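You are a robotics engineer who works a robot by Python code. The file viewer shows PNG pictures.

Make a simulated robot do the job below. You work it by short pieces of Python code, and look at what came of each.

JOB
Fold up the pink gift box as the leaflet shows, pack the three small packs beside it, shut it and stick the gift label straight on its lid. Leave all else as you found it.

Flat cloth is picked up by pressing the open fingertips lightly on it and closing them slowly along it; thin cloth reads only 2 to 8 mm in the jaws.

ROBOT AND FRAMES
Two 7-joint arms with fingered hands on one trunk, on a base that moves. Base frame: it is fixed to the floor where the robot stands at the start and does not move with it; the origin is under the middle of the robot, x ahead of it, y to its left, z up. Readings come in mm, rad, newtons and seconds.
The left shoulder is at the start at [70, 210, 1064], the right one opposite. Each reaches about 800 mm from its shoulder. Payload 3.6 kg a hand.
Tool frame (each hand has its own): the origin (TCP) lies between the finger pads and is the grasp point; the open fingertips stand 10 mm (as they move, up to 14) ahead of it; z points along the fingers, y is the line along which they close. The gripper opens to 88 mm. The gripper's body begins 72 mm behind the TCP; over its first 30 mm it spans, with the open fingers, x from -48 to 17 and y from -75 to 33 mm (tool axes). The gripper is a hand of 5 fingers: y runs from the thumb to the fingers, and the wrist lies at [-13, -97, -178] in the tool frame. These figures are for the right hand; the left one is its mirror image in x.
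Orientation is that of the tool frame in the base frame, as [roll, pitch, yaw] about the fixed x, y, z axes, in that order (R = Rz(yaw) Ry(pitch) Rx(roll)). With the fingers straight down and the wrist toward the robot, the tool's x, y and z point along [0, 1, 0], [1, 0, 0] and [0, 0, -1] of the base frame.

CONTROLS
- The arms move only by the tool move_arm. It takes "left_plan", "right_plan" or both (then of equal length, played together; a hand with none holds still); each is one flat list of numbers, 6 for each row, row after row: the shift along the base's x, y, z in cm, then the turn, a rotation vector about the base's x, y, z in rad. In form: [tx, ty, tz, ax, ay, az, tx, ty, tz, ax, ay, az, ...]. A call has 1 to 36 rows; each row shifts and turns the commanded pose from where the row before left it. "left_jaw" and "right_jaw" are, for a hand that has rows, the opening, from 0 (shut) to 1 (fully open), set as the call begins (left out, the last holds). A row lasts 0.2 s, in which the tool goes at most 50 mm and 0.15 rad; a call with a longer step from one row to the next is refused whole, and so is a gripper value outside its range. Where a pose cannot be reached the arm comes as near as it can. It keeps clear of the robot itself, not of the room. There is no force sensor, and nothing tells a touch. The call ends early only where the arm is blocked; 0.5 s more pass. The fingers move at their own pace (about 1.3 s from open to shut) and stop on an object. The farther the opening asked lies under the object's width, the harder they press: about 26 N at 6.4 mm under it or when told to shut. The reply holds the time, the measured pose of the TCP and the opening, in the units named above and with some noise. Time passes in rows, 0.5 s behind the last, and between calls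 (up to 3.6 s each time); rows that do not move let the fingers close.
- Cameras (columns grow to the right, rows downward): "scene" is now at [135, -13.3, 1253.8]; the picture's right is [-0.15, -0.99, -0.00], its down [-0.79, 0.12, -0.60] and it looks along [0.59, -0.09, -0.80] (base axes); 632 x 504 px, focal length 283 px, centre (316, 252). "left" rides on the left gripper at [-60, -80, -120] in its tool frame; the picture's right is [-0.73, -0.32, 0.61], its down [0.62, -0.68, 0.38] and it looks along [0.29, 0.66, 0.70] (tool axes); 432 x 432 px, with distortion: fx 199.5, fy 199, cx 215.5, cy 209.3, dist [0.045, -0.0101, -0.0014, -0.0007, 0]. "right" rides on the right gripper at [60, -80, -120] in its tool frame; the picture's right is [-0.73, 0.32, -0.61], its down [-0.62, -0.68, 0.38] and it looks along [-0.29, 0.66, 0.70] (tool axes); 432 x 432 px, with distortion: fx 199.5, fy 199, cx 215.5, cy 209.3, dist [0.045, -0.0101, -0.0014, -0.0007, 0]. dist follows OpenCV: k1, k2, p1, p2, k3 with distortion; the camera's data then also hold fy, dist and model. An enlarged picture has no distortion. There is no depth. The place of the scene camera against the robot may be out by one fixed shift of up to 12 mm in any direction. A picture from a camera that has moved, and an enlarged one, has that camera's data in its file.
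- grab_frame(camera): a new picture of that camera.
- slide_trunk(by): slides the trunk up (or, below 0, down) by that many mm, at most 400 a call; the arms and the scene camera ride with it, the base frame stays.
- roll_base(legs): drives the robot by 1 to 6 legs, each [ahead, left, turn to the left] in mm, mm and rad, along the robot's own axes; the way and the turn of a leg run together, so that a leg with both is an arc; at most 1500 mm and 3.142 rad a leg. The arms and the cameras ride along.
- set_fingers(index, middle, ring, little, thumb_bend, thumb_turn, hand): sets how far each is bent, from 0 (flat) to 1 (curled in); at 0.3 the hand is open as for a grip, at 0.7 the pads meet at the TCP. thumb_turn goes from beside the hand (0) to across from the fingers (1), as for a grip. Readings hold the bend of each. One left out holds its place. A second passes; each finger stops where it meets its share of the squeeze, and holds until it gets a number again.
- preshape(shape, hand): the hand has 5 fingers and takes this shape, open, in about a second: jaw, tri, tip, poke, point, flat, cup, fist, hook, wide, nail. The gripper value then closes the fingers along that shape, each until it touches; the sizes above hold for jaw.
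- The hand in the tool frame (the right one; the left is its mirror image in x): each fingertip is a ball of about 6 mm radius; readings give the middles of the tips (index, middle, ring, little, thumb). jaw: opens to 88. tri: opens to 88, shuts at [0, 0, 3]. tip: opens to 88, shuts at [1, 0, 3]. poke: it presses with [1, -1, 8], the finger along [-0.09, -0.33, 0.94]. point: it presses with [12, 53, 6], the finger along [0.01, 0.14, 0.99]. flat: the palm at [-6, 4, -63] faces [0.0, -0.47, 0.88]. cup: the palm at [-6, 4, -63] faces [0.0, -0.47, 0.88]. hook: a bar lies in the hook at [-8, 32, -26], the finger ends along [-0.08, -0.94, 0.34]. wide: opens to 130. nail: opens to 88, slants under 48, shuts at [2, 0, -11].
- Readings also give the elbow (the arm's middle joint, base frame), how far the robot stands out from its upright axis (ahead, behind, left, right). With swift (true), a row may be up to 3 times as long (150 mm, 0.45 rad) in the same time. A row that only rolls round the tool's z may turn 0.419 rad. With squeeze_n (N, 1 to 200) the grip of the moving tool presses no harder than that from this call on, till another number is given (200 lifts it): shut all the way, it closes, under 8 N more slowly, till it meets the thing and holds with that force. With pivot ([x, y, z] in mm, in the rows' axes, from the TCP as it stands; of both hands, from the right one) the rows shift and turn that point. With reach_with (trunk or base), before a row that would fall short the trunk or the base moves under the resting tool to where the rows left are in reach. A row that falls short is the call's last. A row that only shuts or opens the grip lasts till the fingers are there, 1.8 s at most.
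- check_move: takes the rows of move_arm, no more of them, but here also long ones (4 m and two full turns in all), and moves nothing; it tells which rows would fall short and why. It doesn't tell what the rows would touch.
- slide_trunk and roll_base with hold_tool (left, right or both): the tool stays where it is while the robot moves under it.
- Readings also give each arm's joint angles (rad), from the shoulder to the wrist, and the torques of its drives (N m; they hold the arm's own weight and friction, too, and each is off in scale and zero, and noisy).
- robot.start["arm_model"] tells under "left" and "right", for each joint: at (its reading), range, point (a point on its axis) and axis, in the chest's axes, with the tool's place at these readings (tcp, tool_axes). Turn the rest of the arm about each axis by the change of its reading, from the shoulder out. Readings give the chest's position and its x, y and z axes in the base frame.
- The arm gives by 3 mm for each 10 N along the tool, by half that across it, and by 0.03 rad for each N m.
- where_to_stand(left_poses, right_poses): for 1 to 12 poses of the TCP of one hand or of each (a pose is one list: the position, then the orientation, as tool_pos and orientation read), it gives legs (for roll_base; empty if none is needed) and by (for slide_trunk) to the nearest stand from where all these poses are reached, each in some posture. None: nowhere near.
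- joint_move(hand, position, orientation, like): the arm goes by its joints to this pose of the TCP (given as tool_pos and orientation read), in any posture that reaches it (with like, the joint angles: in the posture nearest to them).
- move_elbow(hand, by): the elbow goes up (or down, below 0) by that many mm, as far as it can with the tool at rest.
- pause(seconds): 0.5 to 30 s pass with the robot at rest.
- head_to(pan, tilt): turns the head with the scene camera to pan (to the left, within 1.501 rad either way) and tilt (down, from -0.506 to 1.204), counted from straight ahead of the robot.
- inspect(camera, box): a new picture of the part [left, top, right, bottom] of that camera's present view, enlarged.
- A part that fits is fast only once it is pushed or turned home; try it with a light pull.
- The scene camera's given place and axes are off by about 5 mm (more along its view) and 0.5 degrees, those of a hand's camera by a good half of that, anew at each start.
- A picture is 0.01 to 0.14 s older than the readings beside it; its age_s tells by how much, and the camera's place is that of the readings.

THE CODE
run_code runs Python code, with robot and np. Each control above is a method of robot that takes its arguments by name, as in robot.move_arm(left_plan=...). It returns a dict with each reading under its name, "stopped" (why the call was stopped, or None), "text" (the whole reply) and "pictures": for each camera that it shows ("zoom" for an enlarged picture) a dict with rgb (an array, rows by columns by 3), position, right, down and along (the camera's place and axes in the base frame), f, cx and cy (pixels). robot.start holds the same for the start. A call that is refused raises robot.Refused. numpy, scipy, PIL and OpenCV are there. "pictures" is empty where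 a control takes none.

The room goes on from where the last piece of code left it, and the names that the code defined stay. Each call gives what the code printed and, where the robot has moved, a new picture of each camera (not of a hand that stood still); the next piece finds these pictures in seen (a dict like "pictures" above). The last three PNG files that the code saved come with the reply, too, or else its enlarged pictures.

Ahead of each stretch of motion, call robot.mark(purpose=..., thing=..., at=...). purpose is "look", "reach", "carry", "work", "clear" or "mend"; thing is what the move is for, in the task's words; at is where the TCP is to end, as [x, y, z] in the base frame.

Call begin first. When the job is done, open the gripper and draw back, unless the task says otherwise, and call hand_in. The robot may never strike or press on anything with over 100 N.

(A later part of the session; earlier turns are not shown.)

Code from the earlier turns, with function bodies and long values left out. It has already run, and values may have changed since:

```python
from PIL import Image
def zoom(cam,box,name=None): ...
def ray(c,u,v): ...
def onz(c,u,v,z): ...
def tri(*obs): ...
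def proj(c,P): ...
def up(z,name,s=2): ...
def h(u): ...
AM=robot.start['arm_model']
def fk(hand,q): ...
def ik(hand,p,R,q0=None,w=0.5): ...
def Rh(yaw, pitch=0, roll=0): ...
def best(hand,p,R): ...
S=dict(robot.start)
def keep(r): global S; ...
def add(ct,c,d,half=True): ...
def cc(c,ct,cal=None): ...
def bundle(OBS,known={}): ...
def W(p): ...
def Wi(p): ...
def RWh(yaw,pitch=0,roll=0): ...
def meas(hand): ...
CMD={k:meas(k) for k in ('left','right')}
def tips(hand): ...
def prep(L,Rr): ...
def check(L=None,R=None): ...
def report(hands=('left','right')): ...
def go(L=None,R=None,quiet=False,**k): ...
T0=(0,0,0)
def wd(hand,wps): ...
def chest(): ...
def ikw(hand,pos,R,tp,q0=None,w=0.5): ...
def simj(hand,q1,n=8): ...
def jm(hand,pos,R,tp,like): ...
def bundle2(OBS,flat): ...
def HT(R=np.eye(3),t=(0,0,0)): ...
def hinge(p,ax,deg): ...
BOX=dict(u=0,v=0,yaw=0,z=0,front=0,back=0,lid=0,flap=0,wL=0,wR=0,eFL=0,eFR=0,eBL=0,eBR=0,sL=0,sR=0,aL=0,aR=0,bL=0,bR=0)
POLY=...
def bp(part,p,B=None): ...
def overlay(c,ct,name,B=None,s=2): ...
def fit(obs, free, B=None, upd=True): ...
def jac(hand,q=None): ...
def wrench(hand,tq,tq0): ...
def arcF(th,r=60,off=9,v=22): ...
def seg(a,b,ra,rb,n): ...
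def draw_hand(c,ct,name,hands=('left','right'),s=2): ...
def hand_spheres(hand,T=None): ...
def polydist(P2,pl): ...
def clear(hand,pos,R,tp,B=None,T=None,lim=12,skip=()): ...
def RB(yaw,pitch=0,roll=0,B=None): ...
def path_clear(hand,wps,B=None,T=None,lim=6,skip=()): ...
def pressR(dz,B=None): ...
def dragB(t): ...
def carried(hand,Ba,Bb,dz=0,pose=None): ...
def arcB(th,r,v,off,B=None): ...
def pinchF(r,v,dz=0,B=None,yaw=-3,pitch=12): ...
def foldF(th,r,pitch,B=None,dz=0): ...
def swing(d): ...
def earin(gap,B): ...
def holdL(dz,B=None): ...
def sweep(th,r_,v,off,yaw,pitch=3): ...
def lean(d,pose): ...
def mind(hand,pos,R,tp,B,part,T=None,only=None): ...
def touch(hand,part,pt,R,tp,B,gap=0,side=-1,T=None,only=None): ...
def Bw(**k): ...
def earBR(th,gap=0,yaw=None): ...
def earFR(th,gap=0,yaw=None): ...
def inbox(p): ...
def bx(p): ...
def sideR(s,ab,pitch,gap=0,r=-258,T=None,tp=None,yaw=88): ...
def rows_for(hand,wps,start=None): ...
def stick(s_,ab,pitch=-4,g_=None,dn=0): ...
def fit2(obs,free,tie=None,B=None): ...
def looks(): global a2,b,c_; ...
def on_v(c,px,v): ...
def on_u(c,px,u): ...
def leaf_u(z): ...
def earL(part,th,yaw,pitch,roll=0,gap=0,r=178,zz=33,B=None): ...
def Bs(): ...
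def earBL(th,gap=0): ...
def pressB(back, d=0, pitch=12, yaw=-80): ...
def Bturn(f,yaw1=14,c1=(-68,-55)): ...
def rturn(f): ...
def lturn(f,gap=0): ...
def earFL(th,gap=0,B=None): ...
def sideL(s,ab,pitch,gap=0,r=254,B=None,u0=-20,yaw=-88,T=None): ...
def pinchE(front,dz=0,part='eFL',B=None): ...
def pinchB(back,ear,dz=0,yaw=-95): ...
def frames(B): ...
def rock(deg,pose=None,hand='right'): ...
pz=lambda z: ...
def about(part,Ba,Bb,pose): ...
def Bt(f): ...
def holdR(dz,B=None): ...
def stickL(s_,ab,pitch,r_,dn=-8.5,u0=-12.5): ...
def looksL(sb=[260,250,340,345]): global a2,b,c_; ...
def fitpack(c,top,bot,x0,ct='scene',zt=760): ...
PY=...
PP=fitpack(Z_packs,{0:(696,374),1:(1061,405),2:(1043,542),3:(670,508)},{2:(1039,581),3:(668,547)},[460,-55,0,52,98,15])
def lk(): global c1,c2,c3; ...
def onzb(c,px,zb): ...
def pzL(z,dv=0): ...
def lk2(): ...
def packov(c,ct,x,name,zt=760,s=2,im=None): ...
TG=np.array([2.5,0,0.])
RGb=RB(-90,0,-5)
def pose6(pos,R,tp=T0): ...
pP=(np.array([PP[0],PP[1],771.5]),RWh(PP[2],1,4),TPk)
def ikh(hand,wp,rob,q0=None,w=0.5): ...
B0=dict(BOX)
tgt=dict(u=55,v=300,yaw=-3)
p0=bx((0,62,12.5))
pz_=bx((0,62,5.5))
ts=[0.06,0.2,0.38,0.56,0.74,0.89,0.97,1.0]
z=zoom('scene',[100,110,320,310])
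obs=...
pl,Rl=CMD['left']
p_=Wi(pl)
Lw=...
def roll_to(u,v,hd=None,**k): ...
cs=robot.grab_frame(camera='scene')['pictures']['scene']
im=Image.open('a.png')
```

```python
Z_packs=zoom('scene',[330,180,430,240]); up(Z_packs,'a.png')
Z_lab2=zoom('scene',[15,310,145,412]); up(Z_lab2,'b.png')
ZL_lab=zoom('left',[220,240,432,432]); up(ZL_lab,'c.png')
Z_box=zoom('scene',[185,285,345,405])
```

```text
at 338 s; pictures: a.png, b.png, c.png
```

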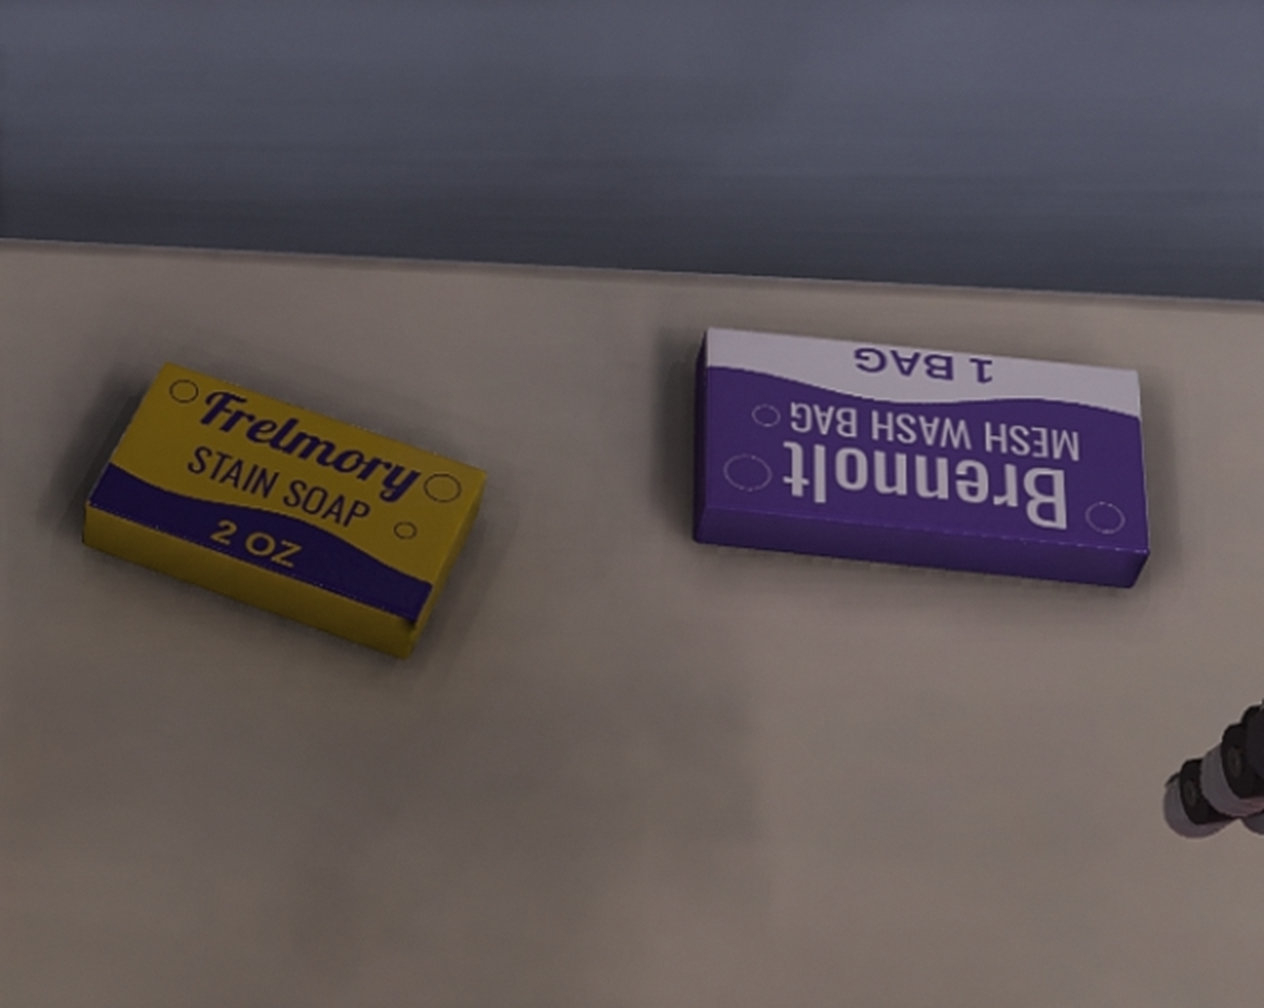

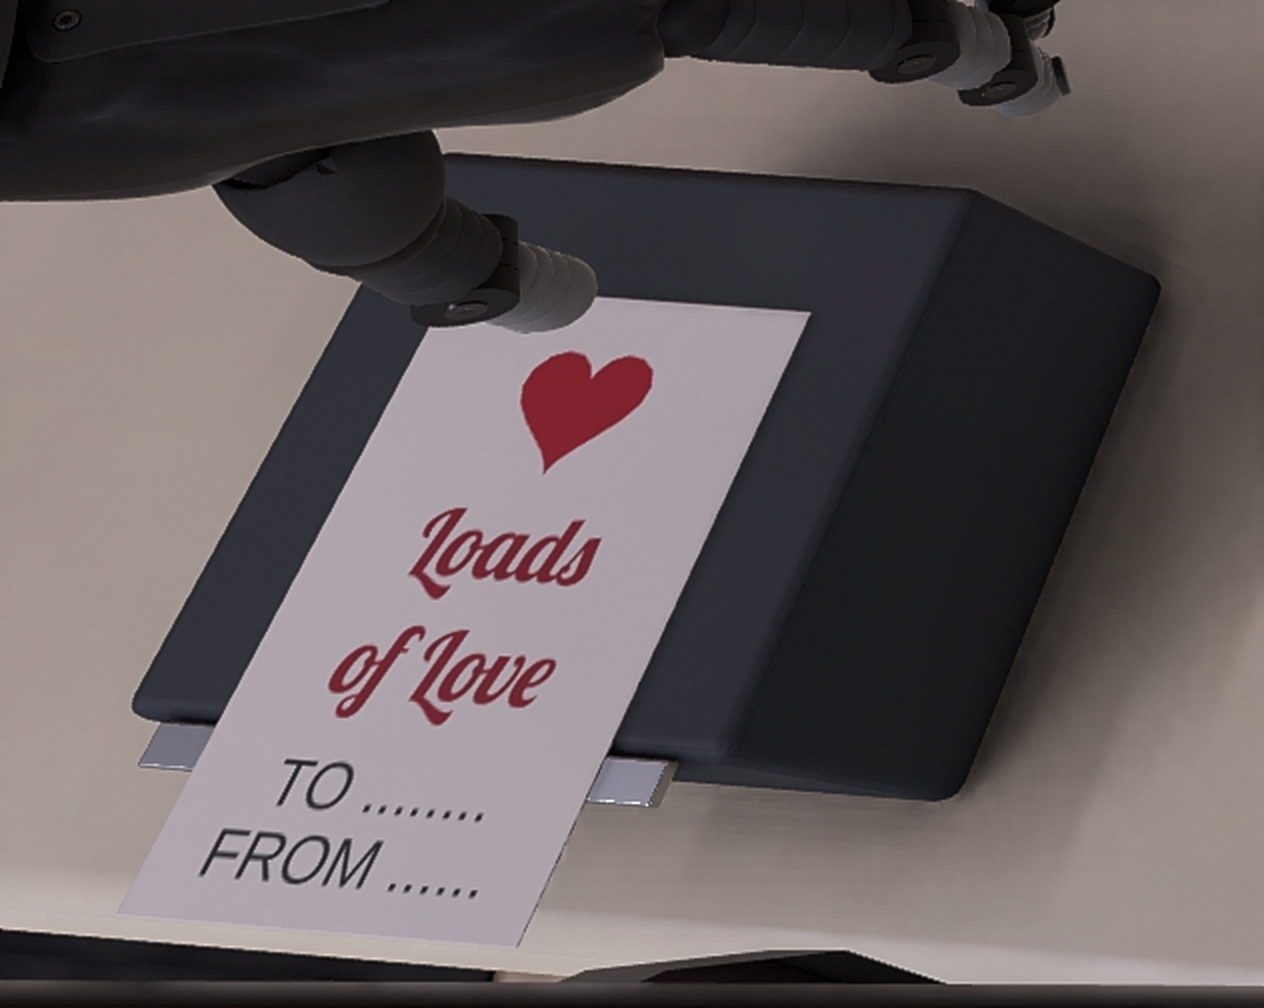

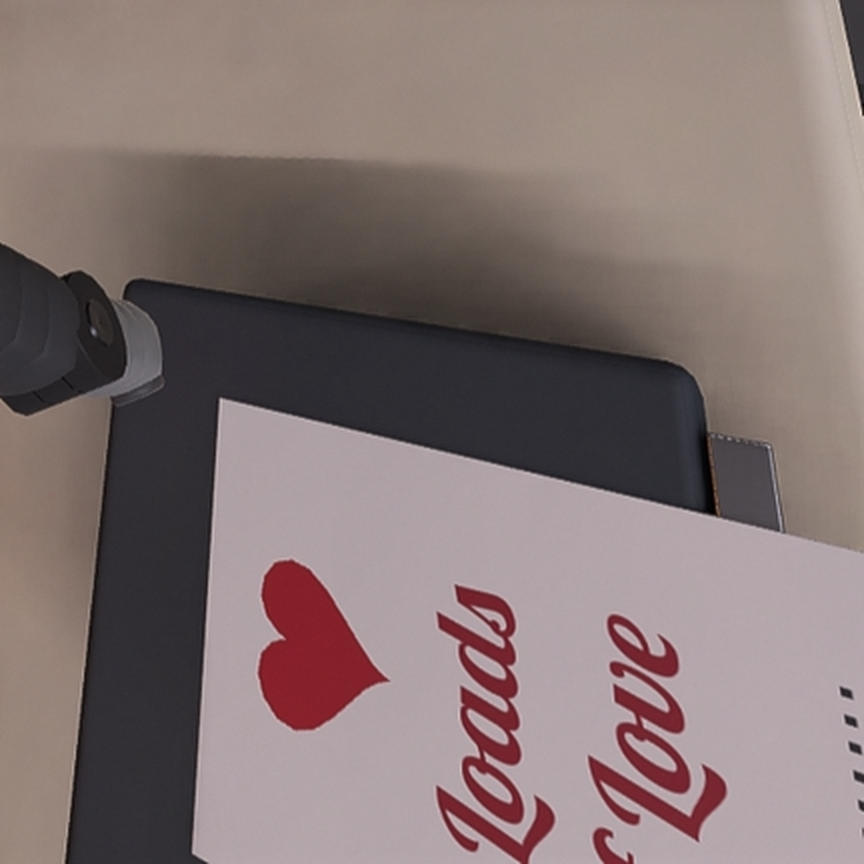

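```python
PY=fitpack(Z_packs,{0:(165,361),1:(488,470),2:(416,623),3:(87,504)},{2:(406,659),3:(84,542)},PY)
PP=fitpack(Z_packs,{0:(708,327),1:(1138,371),2:(1149,551),3:(706,505)},{2:(1132,588),3:(694,540)},PP)
cn=cc(cs,'scene'); cf=cc(seen_far,'scene') if 'seen_far' in globals() else cc(c_scene,'scene')
x,e=tri((cf,388,72),(cn,480,124)); print('mullion foot',Wi(x).round(),e)
def plane_hit(c,p1,p2,c2,q):
    o,d1=ray(c,*p1); _,d2=ray(c,*p2); n=np.cross(d1,d2); o2,d=ray(c2,*q); return Wi(o2+d*((o-o2)@n)/(d@n)).round()
print('sill lower edge',plane_hit(cf,(200,87),(500,98),cn,(400,143)))
print('skirting',[Wi(onz(cf,550,258,zz)).round() for zz in (60,100)], Wi(onz(cf,550,266,0)).round())
up(Z_box,'a.png')
```

```text
[446.9  91.9 -24.7  48.2  79.6  13.5] res 0.3
[463.4 -56.3  -7.7  54.6  99.6  12.9] res 0.2
mullion foot [ 552. -209.  972.] [0.2, 0.2]
sill lower edge [561. -27. 910.]
skirting [array([  455., -1282.,    60.]), array([  431., -1244.,   100.])] [  438. -1317.     0.]
at 338 s; pictures: a.png
```

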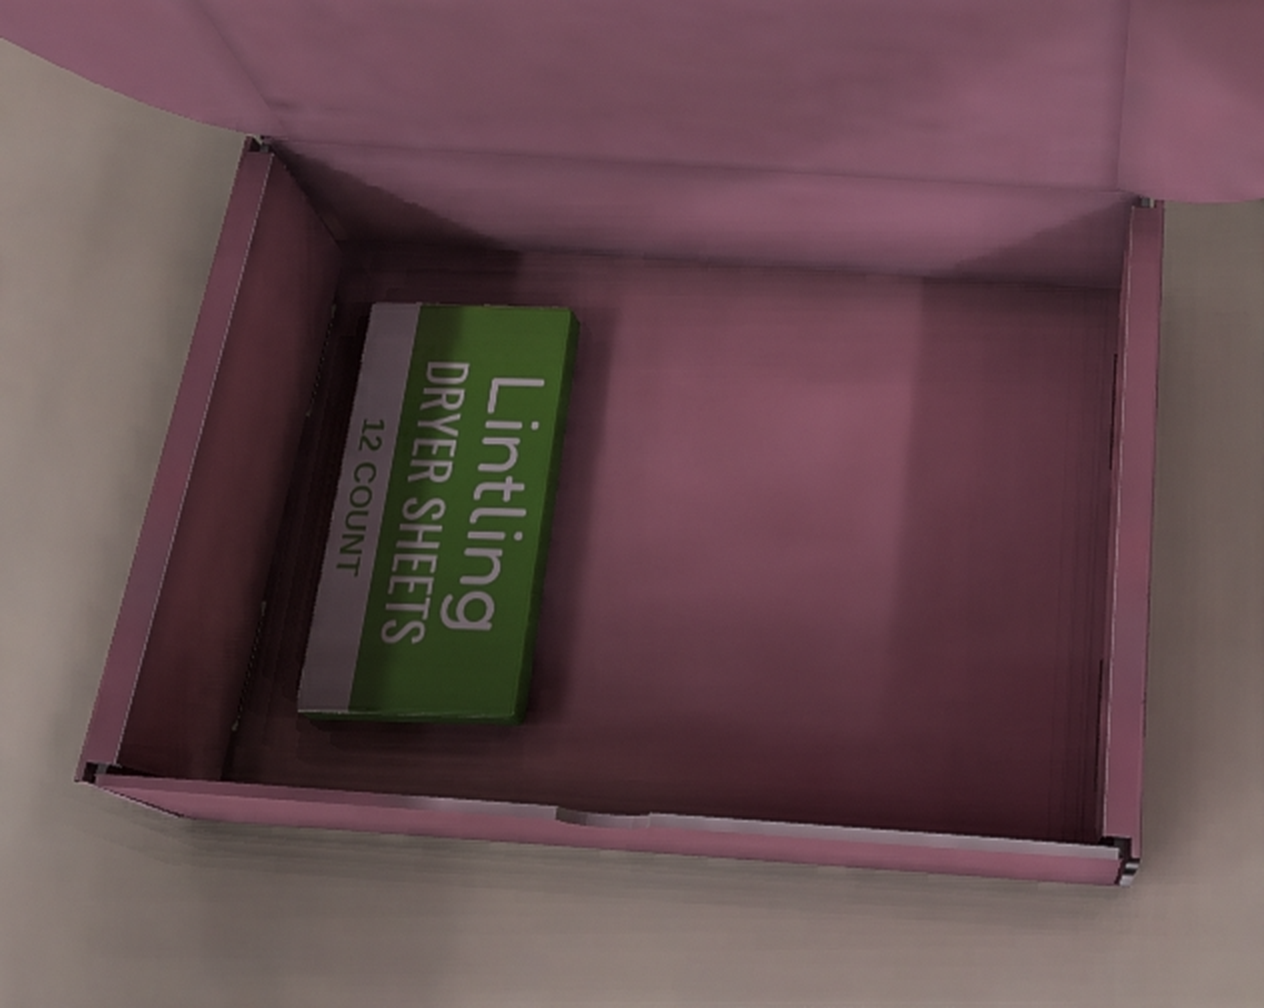

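```python
PGb=fitpack(Z_box,{0:(373,302),1:(571,309),2:(516,711),3:(299,711)},{1:(580,320),2:(524,722)},[55,362,-3,109,57,13],zt=763); print(inbox([PGb[0],PGb[1],763]))
RP=RWh(PP[2],0,5); TPk=np.array([-3,0,0.]); pPp=np.array([PP[0],PP[1],773.])
Rw=[(np.array([390,-56,858.]),RWh(-3,0,3),TPk,4),(pPp+[-8,0,40],RP,TPk,2)]
print(wd('right',Rw+[(pPp,RP,TPk,1)])); check(None,Rw+[(pPp,RP,TPk,1)])
robot.mark(purpose='reach',thing='purple pack',at=pose6(pPp,RP,TPk)[:3])
r=go(None,Rw,right_jaw=0.6)
cr=zoom('right',[70,110,330,370]); packov(cr,'right',PP,'b.png')
```

```text
[ 61.6 360.   -1.1 109.3  57.4  12. ] res 0.9
[ 1.  70.8  0. ]
[371. 405. 439. 474. 512. 550. 575.]
7 rows: every row is in reach
right fingertips at the last pose, as now bent (base frame): [[1104.0, -392.0, 773.0], [1105.0, -406.0, 770.0], [1106.0, -420.0, 772.0], [1104.0, -435.0, 787.0], [1003.0, -404.0, 773.0]]
right tcp [454.8 -54.4 812.8] err [-1.  -1.1 -0.5] rot [-0.1  0.2  0.3] w 77.7 elbow [  74.  -143.8 1039. ]
   tips [[499.6, -54.7, 808.8], [497.9, -68.5, 807.8], [497.1, -83.1, 810.4], [494.5, -96.7, 824.6], [409.8, -48.2, 810.3]]
   q [0.838, 0.52, -0.885, 1.051, 0.625, -0.871, 0.623] tq [13.38, 2.68, 5.09, 2.66, -0.23, 0.5, -0.12] bend [0.34, 0.35, 0.35, 0.34, 0.35, 0.98]
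at 340 s; pictures: scene, right, b.png
```

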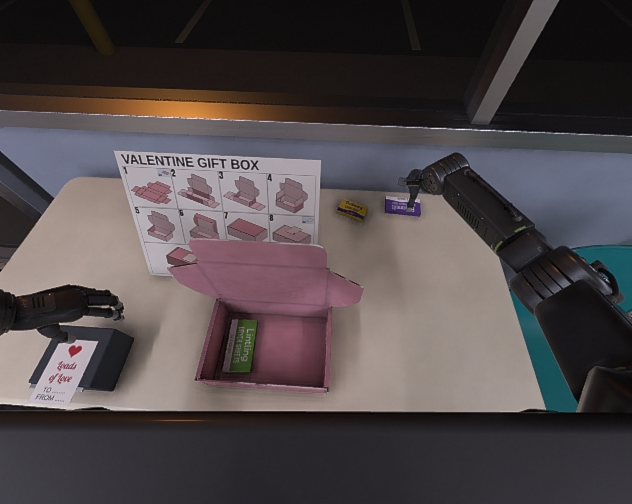

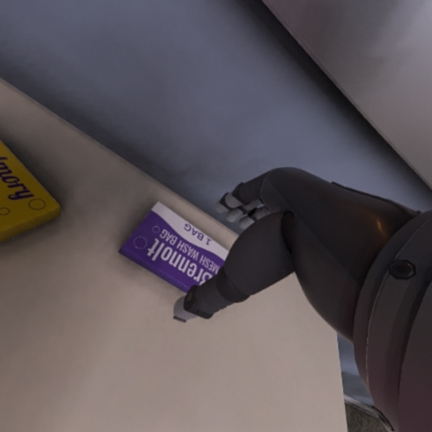

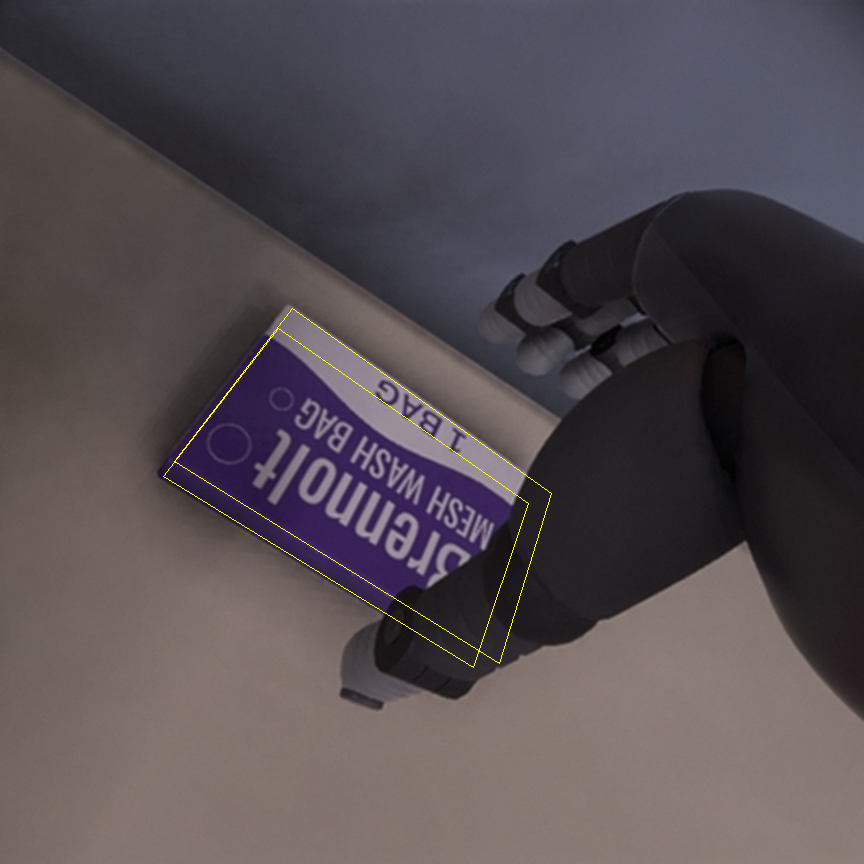

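```python
pPp=np.array([PP[0]+1,PP[1]+1,771.8])
go(None,[(pPp+[-1,0,10],RP,TPk,1),(pPp,RP,TPk,1)])
r=go(None,[(pPp,RP,TPk,1)],right_jaw=0.3,squeeze_n=14)
print(S['right_fingertips'])
up(zoom('right',[80,130,300,350]),'a.png')
RPb=RB(90,0,5)
Rw=[(pPp+[-4,0,28],RP,TPk,1),(np.array([390,-45,845.]),RWh(6,0,5),TPk,2),(np.array([230,0,860.]),RWh(42,3,4),TPk,4),(np.array([105,42,860.]),RWh(68,7,2),TPk,3),(np.array([44,105,860.]),RWh(81,8,2),TPk,2),(bx((-8,-105,96)),RB(89,5,3),TPk,2),(bx((-3,-68,88)),RB(90,1,4),TPk,1),(bx((0,-64,45)),RPb,TPk,1),(bx((0,-64,22)),RPb,TPk,1),(bx((0,-64,12.3)),RPb,TPk,1)]
path_clear('right',Rw,lim=14,skip=('table','base')); print(wd('right',Rw)); check(None,Rw)
def pack_clear(hand,wps,pts,lim=12,B=None):
    _,ps=rows_for(hand,wps); F=frames(B or BOX)
    for i,(p,R) in enumerate(ps):
        P=Wi(p+pts@R.T); o={}
        for k,pl in POLY.items():
            if k=='base': continue
            L=(P-F[k][:3,3])@F[k][:3,:3]; d=np.hypot(polydist(L[:,:2],pl),np.maximum(np.abs(L[:,2]+1.25)-1.25,0)).min()
            if d<lim: o[k]=round(float(d),1)
        if o: print('  pack',i+1,o)
def packpts(hand,x,zt=760):
    p,R=CMD[hand]; u,v,yaw,a,b,hh=x; cy,sy=np.cos(np.radians(yaw)),np.sin(np.radians(yaw))
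    Q=np.array([W([u+cy*i*a/2-sy*j*b/2,v+sy*i*a/2+cy*j*b/2,zz]) for i in np.linspace(-1,1,5) for j in np.linspace(-1,1,7) for zz in (zt,zt+hh)])
    return (Q-p)@R
pack_clear('right',Rw,packpts('right',PP))
```

```text
right tcp [465.1 -54.3 772.7] err [ 0.3 -1.9  0.6] rot [-0.   0.2  0. ] w 77.7 elbow [  87.3 -115.9 1033.3]
   tips [[509.9, -54.7, 768.7], [508.2, -68.6, 767.6], [507.3, -83.2, 770.3], [504.6, -96.8, 784.4], [420.2, -47.8, 770.3]]
   q [0.85, 0.417, -0.888, 0.812, 0.639, -0.728, 0.541] tq [14.33, 2.51, 3.85, 3.53, -0.21, 0.4, -0.04] bend [0.34, 0.35, 0.35, 0.34, 0.35, 0.98]
right tcp [465.1 -54.  772.7] err [ 0.3 -1.6  0.6] rot [-0.   0.2  0. ] w 49.5 elbow [  87.3 -115.9 1033.3]
   tips [[497.6, -52.6, 769.1], [496.0, -67.6, 768.9], [493.5, -80.9, 770.5], [489.5, -93.4, 779.9], [434.2, -49.4, 770.1]]
   q [0.85, 0.417, -0.888, 0.812, 0.637, -0.73, 0.543] tq [14.48, 2.78, 3.8, 3.33, -0.18, 0.47, -0.11] bend [0.46, 0.46, 0.47, 0.51, 0.49, 1.0]
[[5.4, 32.1, 4.0], [-9.6, 32.5, 2.9], [-23.0, 31.8, 0.1], [-35.0, 29.4, -10.3], [0.2, -31.2, 2.7]]
   right 13 {'wR:f1': 12.6, 'wR:f2': 6.0}
   right 16 {'sR:thumb': 13.6, 'aR:thumb': 12.7}
   right 17 {'bR:thumb': 13.5}
   right 18 {'wR:wrist': 4.2, 'bR:thumb': 13.1}
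   right 19 {'wR:wrist': -1.0, 'bR:thumb': 11.6}
   right 20 {'wR:wrist': -1.2, 'aR:thumb': 13.9, 'bR:thumb': 11.5}
[560. 522. 485. 458. 433. 410. 388. 366. 347. 329. 311. 295. 278. 264. 270. 283. 311. 344. 360. 366.]
20 rows: every row is in reach
right fingertips at the last pose, as now bent (base frame): [[583.0, -180.0, 773.0], [598.0, -177.0, 773.0], [611.0, -175.0, 775.0], [624.0, -176.0, 784.0], [597.0, -241.0, 774.0]]
  pack 15 {'sR': 11.6, 'aR': 9.6}
  pack 16 {'sR': 8.5, 'aR': 6.3, 'bR': 8.8}
at 343 s; pictures: scene, right, a.png
```

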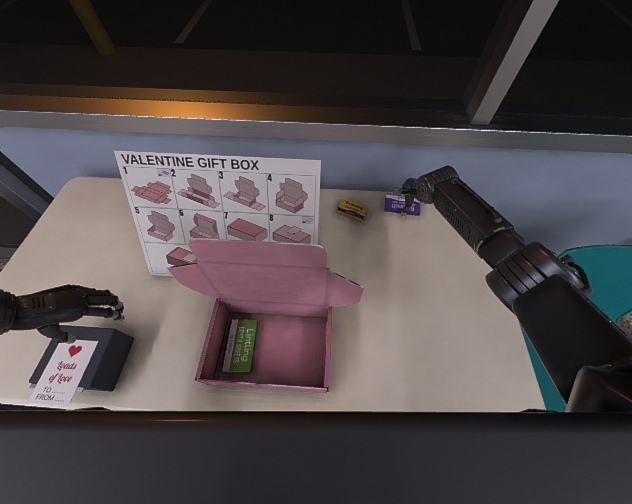

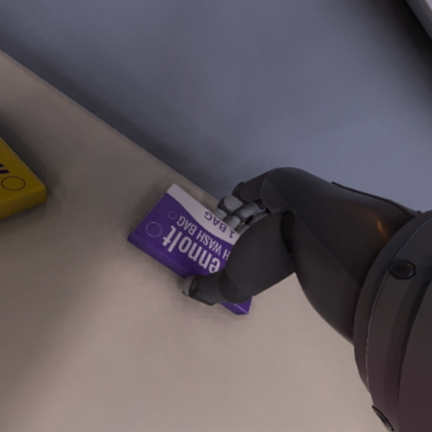

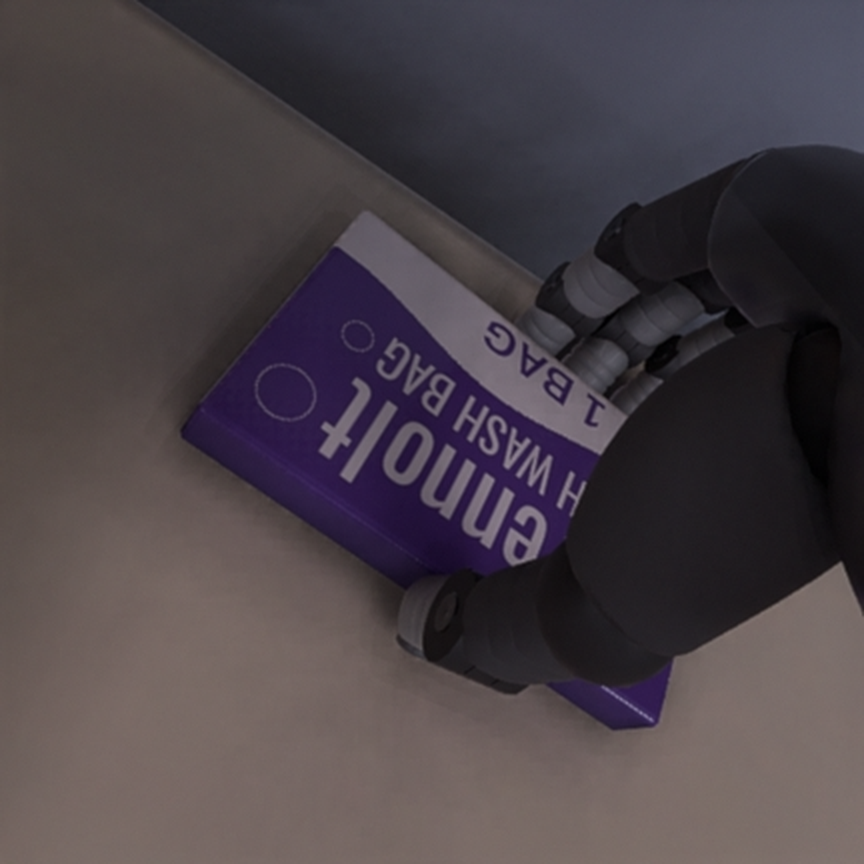

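```python
RPb=RB(88,0,1.5)
Rw=[(pPp+[-4,0,28],RP,TPk,1),(np.array([390,-45,845.]),RWh(6,0,5),TPk,2),(np.array([230,-8,862.]),RWh(42,3,4),TPk,4),(np.array([100,30,864.]),RWh(68,7,2),TPk,3),(np.array([40,100,864.]),RWh(81,9,2),TPk,2),(bx((-10,-108,101)),RB(88,5,2),TPk,2),(bx((-5,-68,93)),RB(88,1,1.5),TPk,1),(bx((-3,-64,50)),RPb,TPk,1),(bx((-3,-64,24)),RPb,TPk,1),(bx((-3,-64,13.5)),RPb,TPk,1)]
path_clear('right',Rw,lim=12,skip=('table','base')); print(wd('right',Rw)); pack_clear('right',Rw,packpts('right',PP))
t_=robot.check_move(**prep(None,Rw)[0])['text']; print(t_[:80])
if 'every row' in t_:
    robot.mark(purpose='carry',thing='purple pack',at=pose6(*Rw[-1][:3])[:3])
    r=go(None,Rw)
    print([inbox(t).round(1) for t in tips('right')])
    z=zoom('scene',[165,225,385,405]); overlay(z,'scene','a.png')
```

```text
right 20 {'bR:thumb': 11.7}
[560. 522. 485. 458. 434. 410. 388. 367. 347. 327. 309. 291. 274. 260. 263. 274. 298. 329. 347. 355.]
  pack 16 {'aR': 10.5}
every row is in reach
right fingertips at the last pose, as now bent (base frame
right tcp [ 46.4 225.3 778.3] err [-0.9 -0.6  1.7] rot [-0.2  0.2 -0. ] w 48.4 elbow [ -21.6 -158.9  966.8]
   tips [[44.0, 257.5, 775.7], [58.8, 256.8, 775.0], [72.1, 254.9, 777.4], [84.2, 251.4, 787.4], [43.1, 195.6, 775.2]]
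   q [0.436, 0.574, -1.323, 2.087, 0.674, -0.986, -0.141] tq [5.54, 1.25, 3.77, 4.9, -0.04, 0.6, -0.1] bend [0.46, 0.46, 0.47, 0.51, 0.49, 1.0]
[array([-11. , -32.5,  12.7]), array([  3.8, -32.5,  12. ]), array([ 17.3, -33.6,  14.4]), array([ 29.5, -36.4,  24.4]), array([ -8.5, -94.5,  12.2])]
at 348 s; pictures: scene, right, a.png
```

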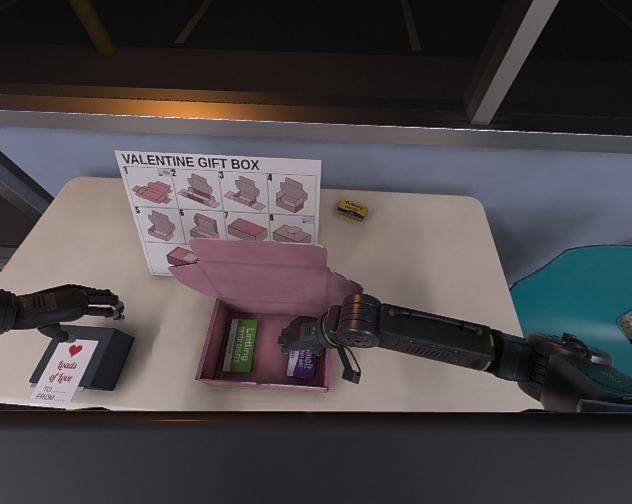

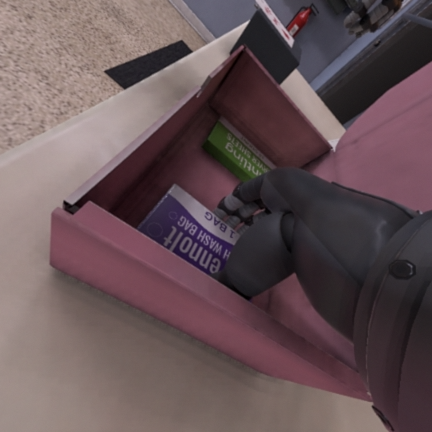

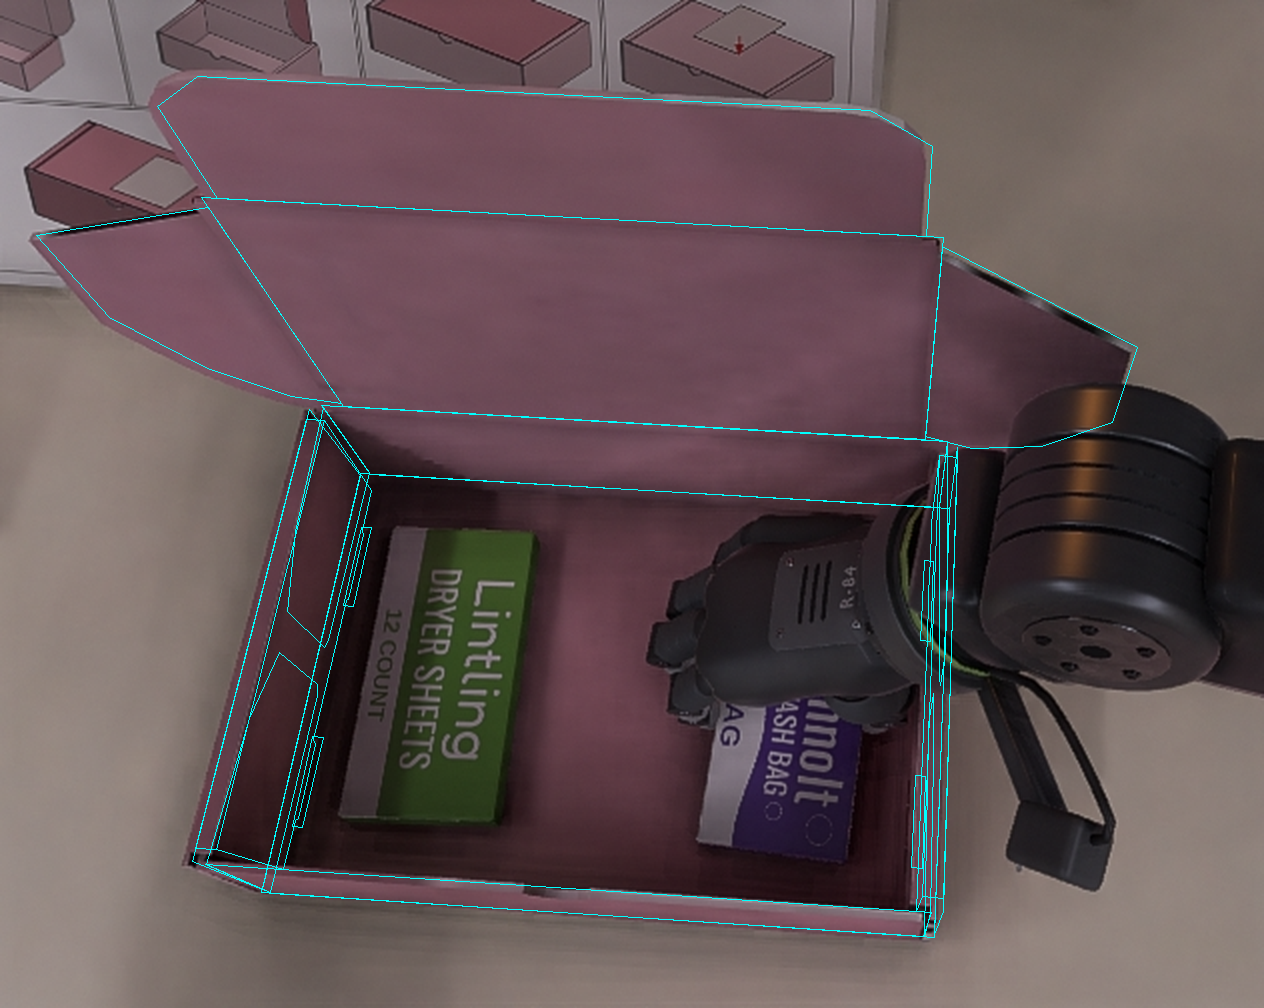

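```python
x,e=tri((cf,241,90.5),(cn,321,160.5)); LTR=Wi(x); print(LTR.round(),e)
x,e=tri((cf,73.5,84),(cn,114,150.5)); LTL=Wi(x); print(LTL.round(),e)
LBR=np.array([214,198,761.]); LBL=np.array([237,622,761.])
def leaf_clear(hand,pos,R,tp,T=None):
    sp,lab=hand_spheres(hand,T); P=Wi(W(pos)+(sp[:,:3]-np.array(tp))@R.T)
    e1=LBL-LBR; L1=np.linalg.norm(e1); e1=e1/L1; e2=LTR-LBR; e2=e2-e1*(e2@e1); L2=np.linalg.norm(e2); e2/=L2
    D=P-LBR; a=np.clip(D@e1,-5,L1); b=np.clip(D@e2,0,L2); d=np.linalg.norm(D-a[:,None]*e1-b[:,None]*e2,axis=1)-sp[:,3]
    return {str(g):round(float(d[lab==g].min())) for g in set(lab) if d[lab==g].min()<80}
pY1=(np.array([PY[0],PY[1],771.8]),RWh(PY[2],0,6),TPk)
print(leaf_clear('right',*pY1)); rob=(-213,197,1211)
print(ikh('right',pY1,rob)); print(ikh('right',(pY1[0],RWh(PY[2]+90,0,-16),T0),rob))
for dz,dv in ((30,0),(40,-30),(60,-70)): print(leaf_clear('right',pY1[0]+[0,dv,dz],pY1[1],TPk))
up(zoom('scene',[290,150,380,250]),'a.png')
```

```text
[ 361.  187. 1022.] [0.8, 0.8]
[ 382.  605. 1027.] [0.3, 0.3]
{'cam': 64, 'wrist': 40}
(array([ 1. ,  0.2, -1.3,  0.8,  0.4, -1. ,  1.4]), np.float64(0.01), np.float64(0.45), 'elbow', array([ 114.,  -40., 1047.]), 'wrist', array([347., 107., 948.]), 'd', 571)
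(array([ 0.9,  0.2, -1.1,  0.7,  1.4, -0.7, -1.1]), np.float64(0.0), np.float64(0.64), 'elbow', array([ 109.,  -61., 1044.]), 'wrist', array([373.,  19., 946.]), 'd', 583)
{'cam': 49, 'wrist': 36}
{'cam': 55, 'wrist': 65}
{'cam': 76}
at 348 s; pictures: a.png
```

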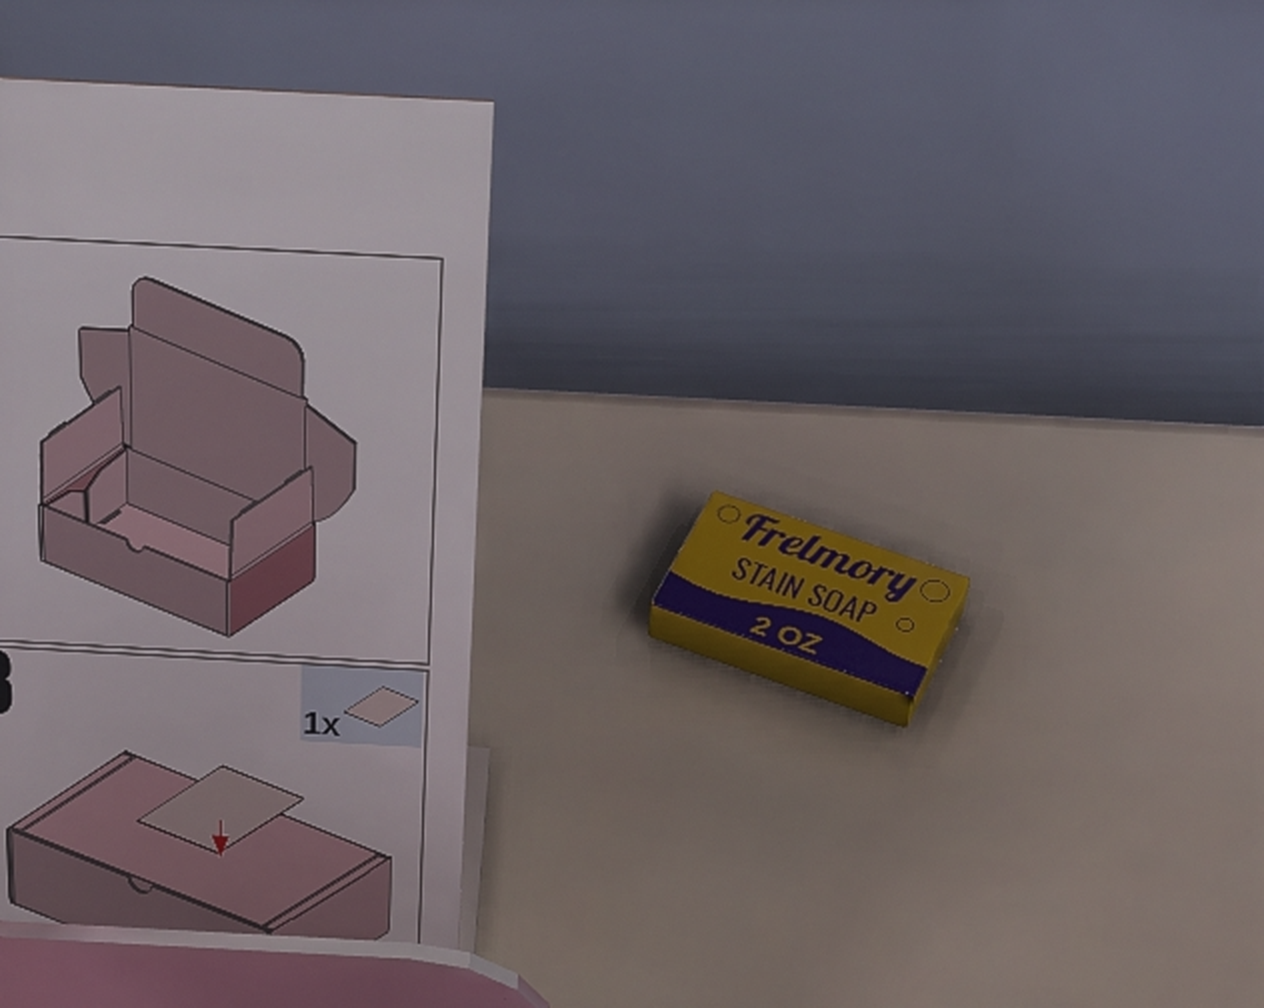

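```python
RY=RWh(PY[2],0,5); pYp=np.array([PY[0]+1,PY[1]+1,771.3])
pr,Rr=CMD['right']
Rw=[(bx((-3,-64,12.5)),RPb,TPk,2),(bx((-3,-63,50)),RPb,TPk,1),(bx((-6,-66,93)),RB(88,1,1.5),TPk,1),(bx((-12,-108,101)),RB(88,5,2),TPk,1),(np.array([38,95,864.]),RWh(81,9,2),TPk,2),(np.array([100,22,864.]),RWh(66,7,2),TPk,2),(np.array([240,-15,860.]),RWh(34,3,4),TPk,4),(np.array([385,10,842.]),RWh(-6,0,5),TPk,5),(pYp+[-6,-22,38],RY,TPk,3)]
T65=np.array([[5,39,4],[-9,39,3],[-23,39,0],[-36,38,-13],[0,-39,2.]])
path_clear('right',Rw,T=T65,lim=10,skip=('table','base')); print(wd('right',Rw))
print(min([min(list(leaf_clear('right',Wi(p),R,T0).values())+[99]) for p,R in rows_for('right',Rw)[1]]))
t_=robot.check_move(**prep(None,Rw)[0])['text']; print(t_[:80])
if 'every row' in t_:
    robot.mark(purpose='reach',thing='yellow pack',at=pose6(pYp,RY,TPk)[:3])
    r=go(None,Rw,right_jaw=0.5)
    cr=zoom('right',[50,110,310,370]); packov(cr,'right',PY,'b.png')
```

```text
right 1 {'eFR:thumb': 9.6, 'bR:thumb': 5.4}
   right 2 {'eFR:thumb': 9.6, 'bR:thumb': 5.4}
   right 3 {'bR:thumb': 6.4}
[355. 356. 330. 299. 273. 262. 259. 273. 291. 308. 326. 346. 367. 383. 401. 422. 446. 472. 494. 519. 547.]
45
every row is in reach
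right fingertips at the last pose, as now bent (base frame
right tcp [441.1  71.6 811.7] err [-2.  -2.   2.1] rot [0.2 0.1 0. ] w 63.1 elbow [  88.7  -61.2 1015.1]
   tips [[477.3, 60.8, 809.9], [473.3, 47.8, 807.1], [467.5, 34.3, 810.0], [462.1, 21.5, 820.3], [405.7, 88.6, 810.0]]
   q [0.808, 0.23, -0.876, 1.087, 0.178, -1.18, 1.166] tq [14.36, -0.39, 3.56, 3.56, -0.4, 0.25, -0.09] bend [0.41, 0.4, 0.41, 0.42, 0.42, 0.98]
at 353 s; pictures: scene, right, b.png
```

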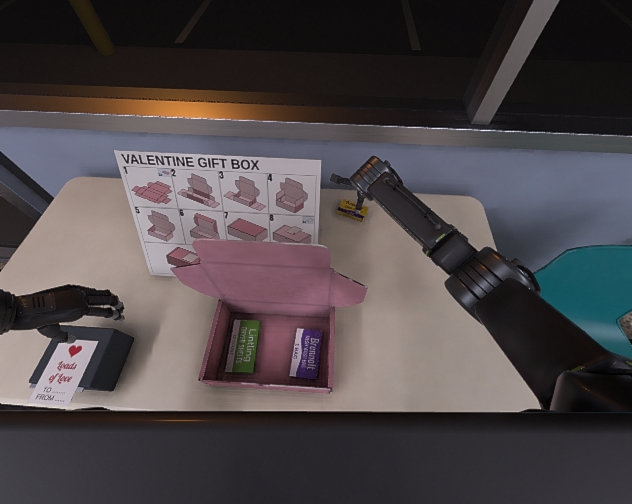

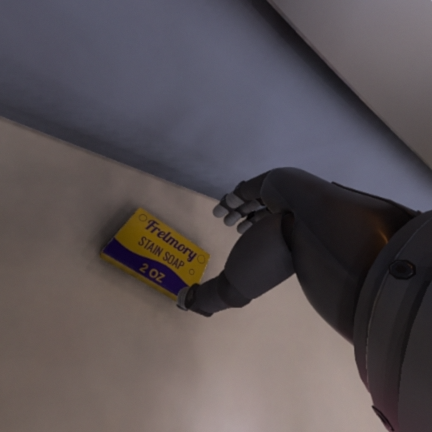

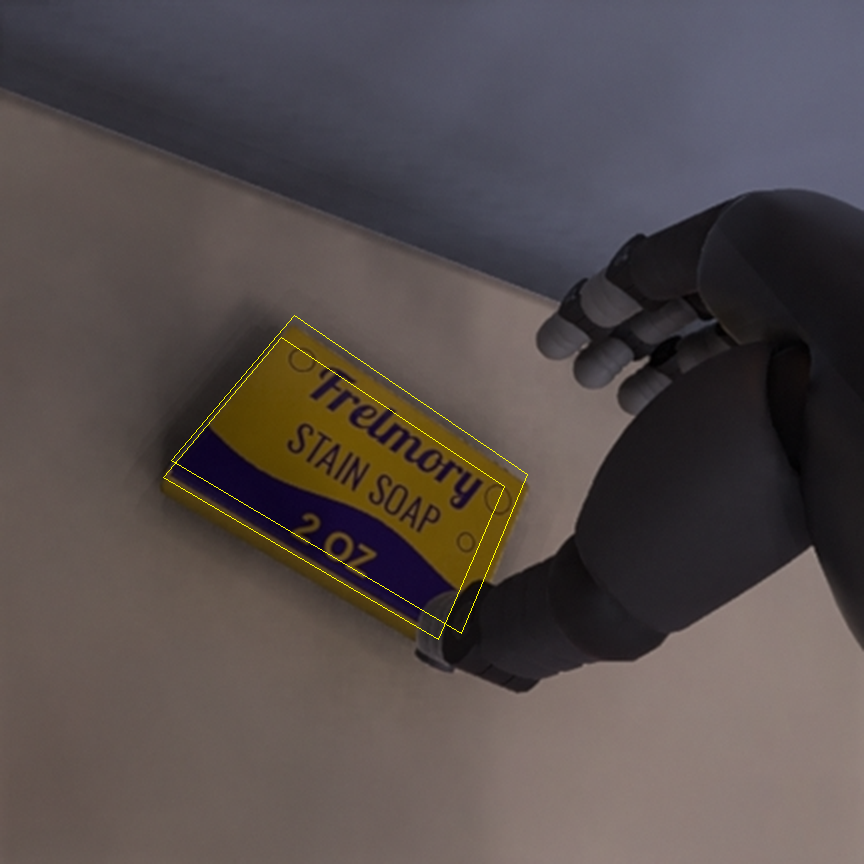

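```python
PY2=fitpack(cr,{0:(293,324),1:(526,488),3:(167,468)},{3:(163,491)},PY,ct='right')
d_=PY2[:2]-PY[:2]; print(d_)
PY[:2]+=0.7*d_
pYp=np.array([PY[0]+0.5,PY[1]+1,770.8])
go(None,[(pYp+[0,-2,16],RY,TPk,1),(pYp,RY,TPk,2)])
r=go(None,[(pYp,RY,TPk,1)],right_jaw=0.25)
print(S['right_fingertips'])
up(zoom('right',[80,130,300,350]),'a.png')
z=zoom('scene',[165,225,385,405]); BOX.update(v=283,u=57); overlay(z,'scene','b.png')
```

```text
[442.7  93.  -25.5  46.3  78.   16.8] res 0.9
[-4.2  1.1]
right tcp [444.3  96.5 771.8] err [-1.4  0.1  0.7] rot [-0.1  0.1  0.1] w 63.1 elbow [  91.3  -25.4 1014.9]
   tips [[480.5, 85.6, 770.1], [476.5, 72.7, 767.4], [470.7, 59.2, 770.3], [465.3, 46.5, 780.7], [408.8, 113.5, 770.0]]
   q [0.815, 0.117, -0.901, 0.874, 0.113, -1.052, 1.208] tq [14.05, -1.09, 3.21, 3.73, -0.48, 0.34, -0.1] bend [0.41, 0.4, 0.41, 0.42, 0.42, 0.98]
right tcp [444.3  96.2 771.8] err [-1.4 -0.1  0.7] rot [-0.1  0.1  0.1] w 41.7 elbow [  92.1  -27.9 1011.4]
   tips [[471.7, 89.1, 768.0], [465.7, 77.5, 768.7], [460.4, 64.1, 769.9], [451.4, 52.7, 778.7], [420.7, 107.9, 770.5]]
   q [0.815, 0.117, -0.901, 0.874, 0.113, -1.052, 1.21] tq [14.27, -0.5, 3.32, 3.91, -0.39, 0.25, -0.09] bend [0.49, 0.5, 0.51, 0.54, 0.54, 1.0]
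[[4.6, 27.8, 4.2], [-8.4, 27.2, 2.4], [-22.6, 28.0, -0.1], [-35.9, 24.6, -10.0], [0.6, -26.4, 1.4]]
at 356 s; pictures: scene, right, a.png, b.png
```

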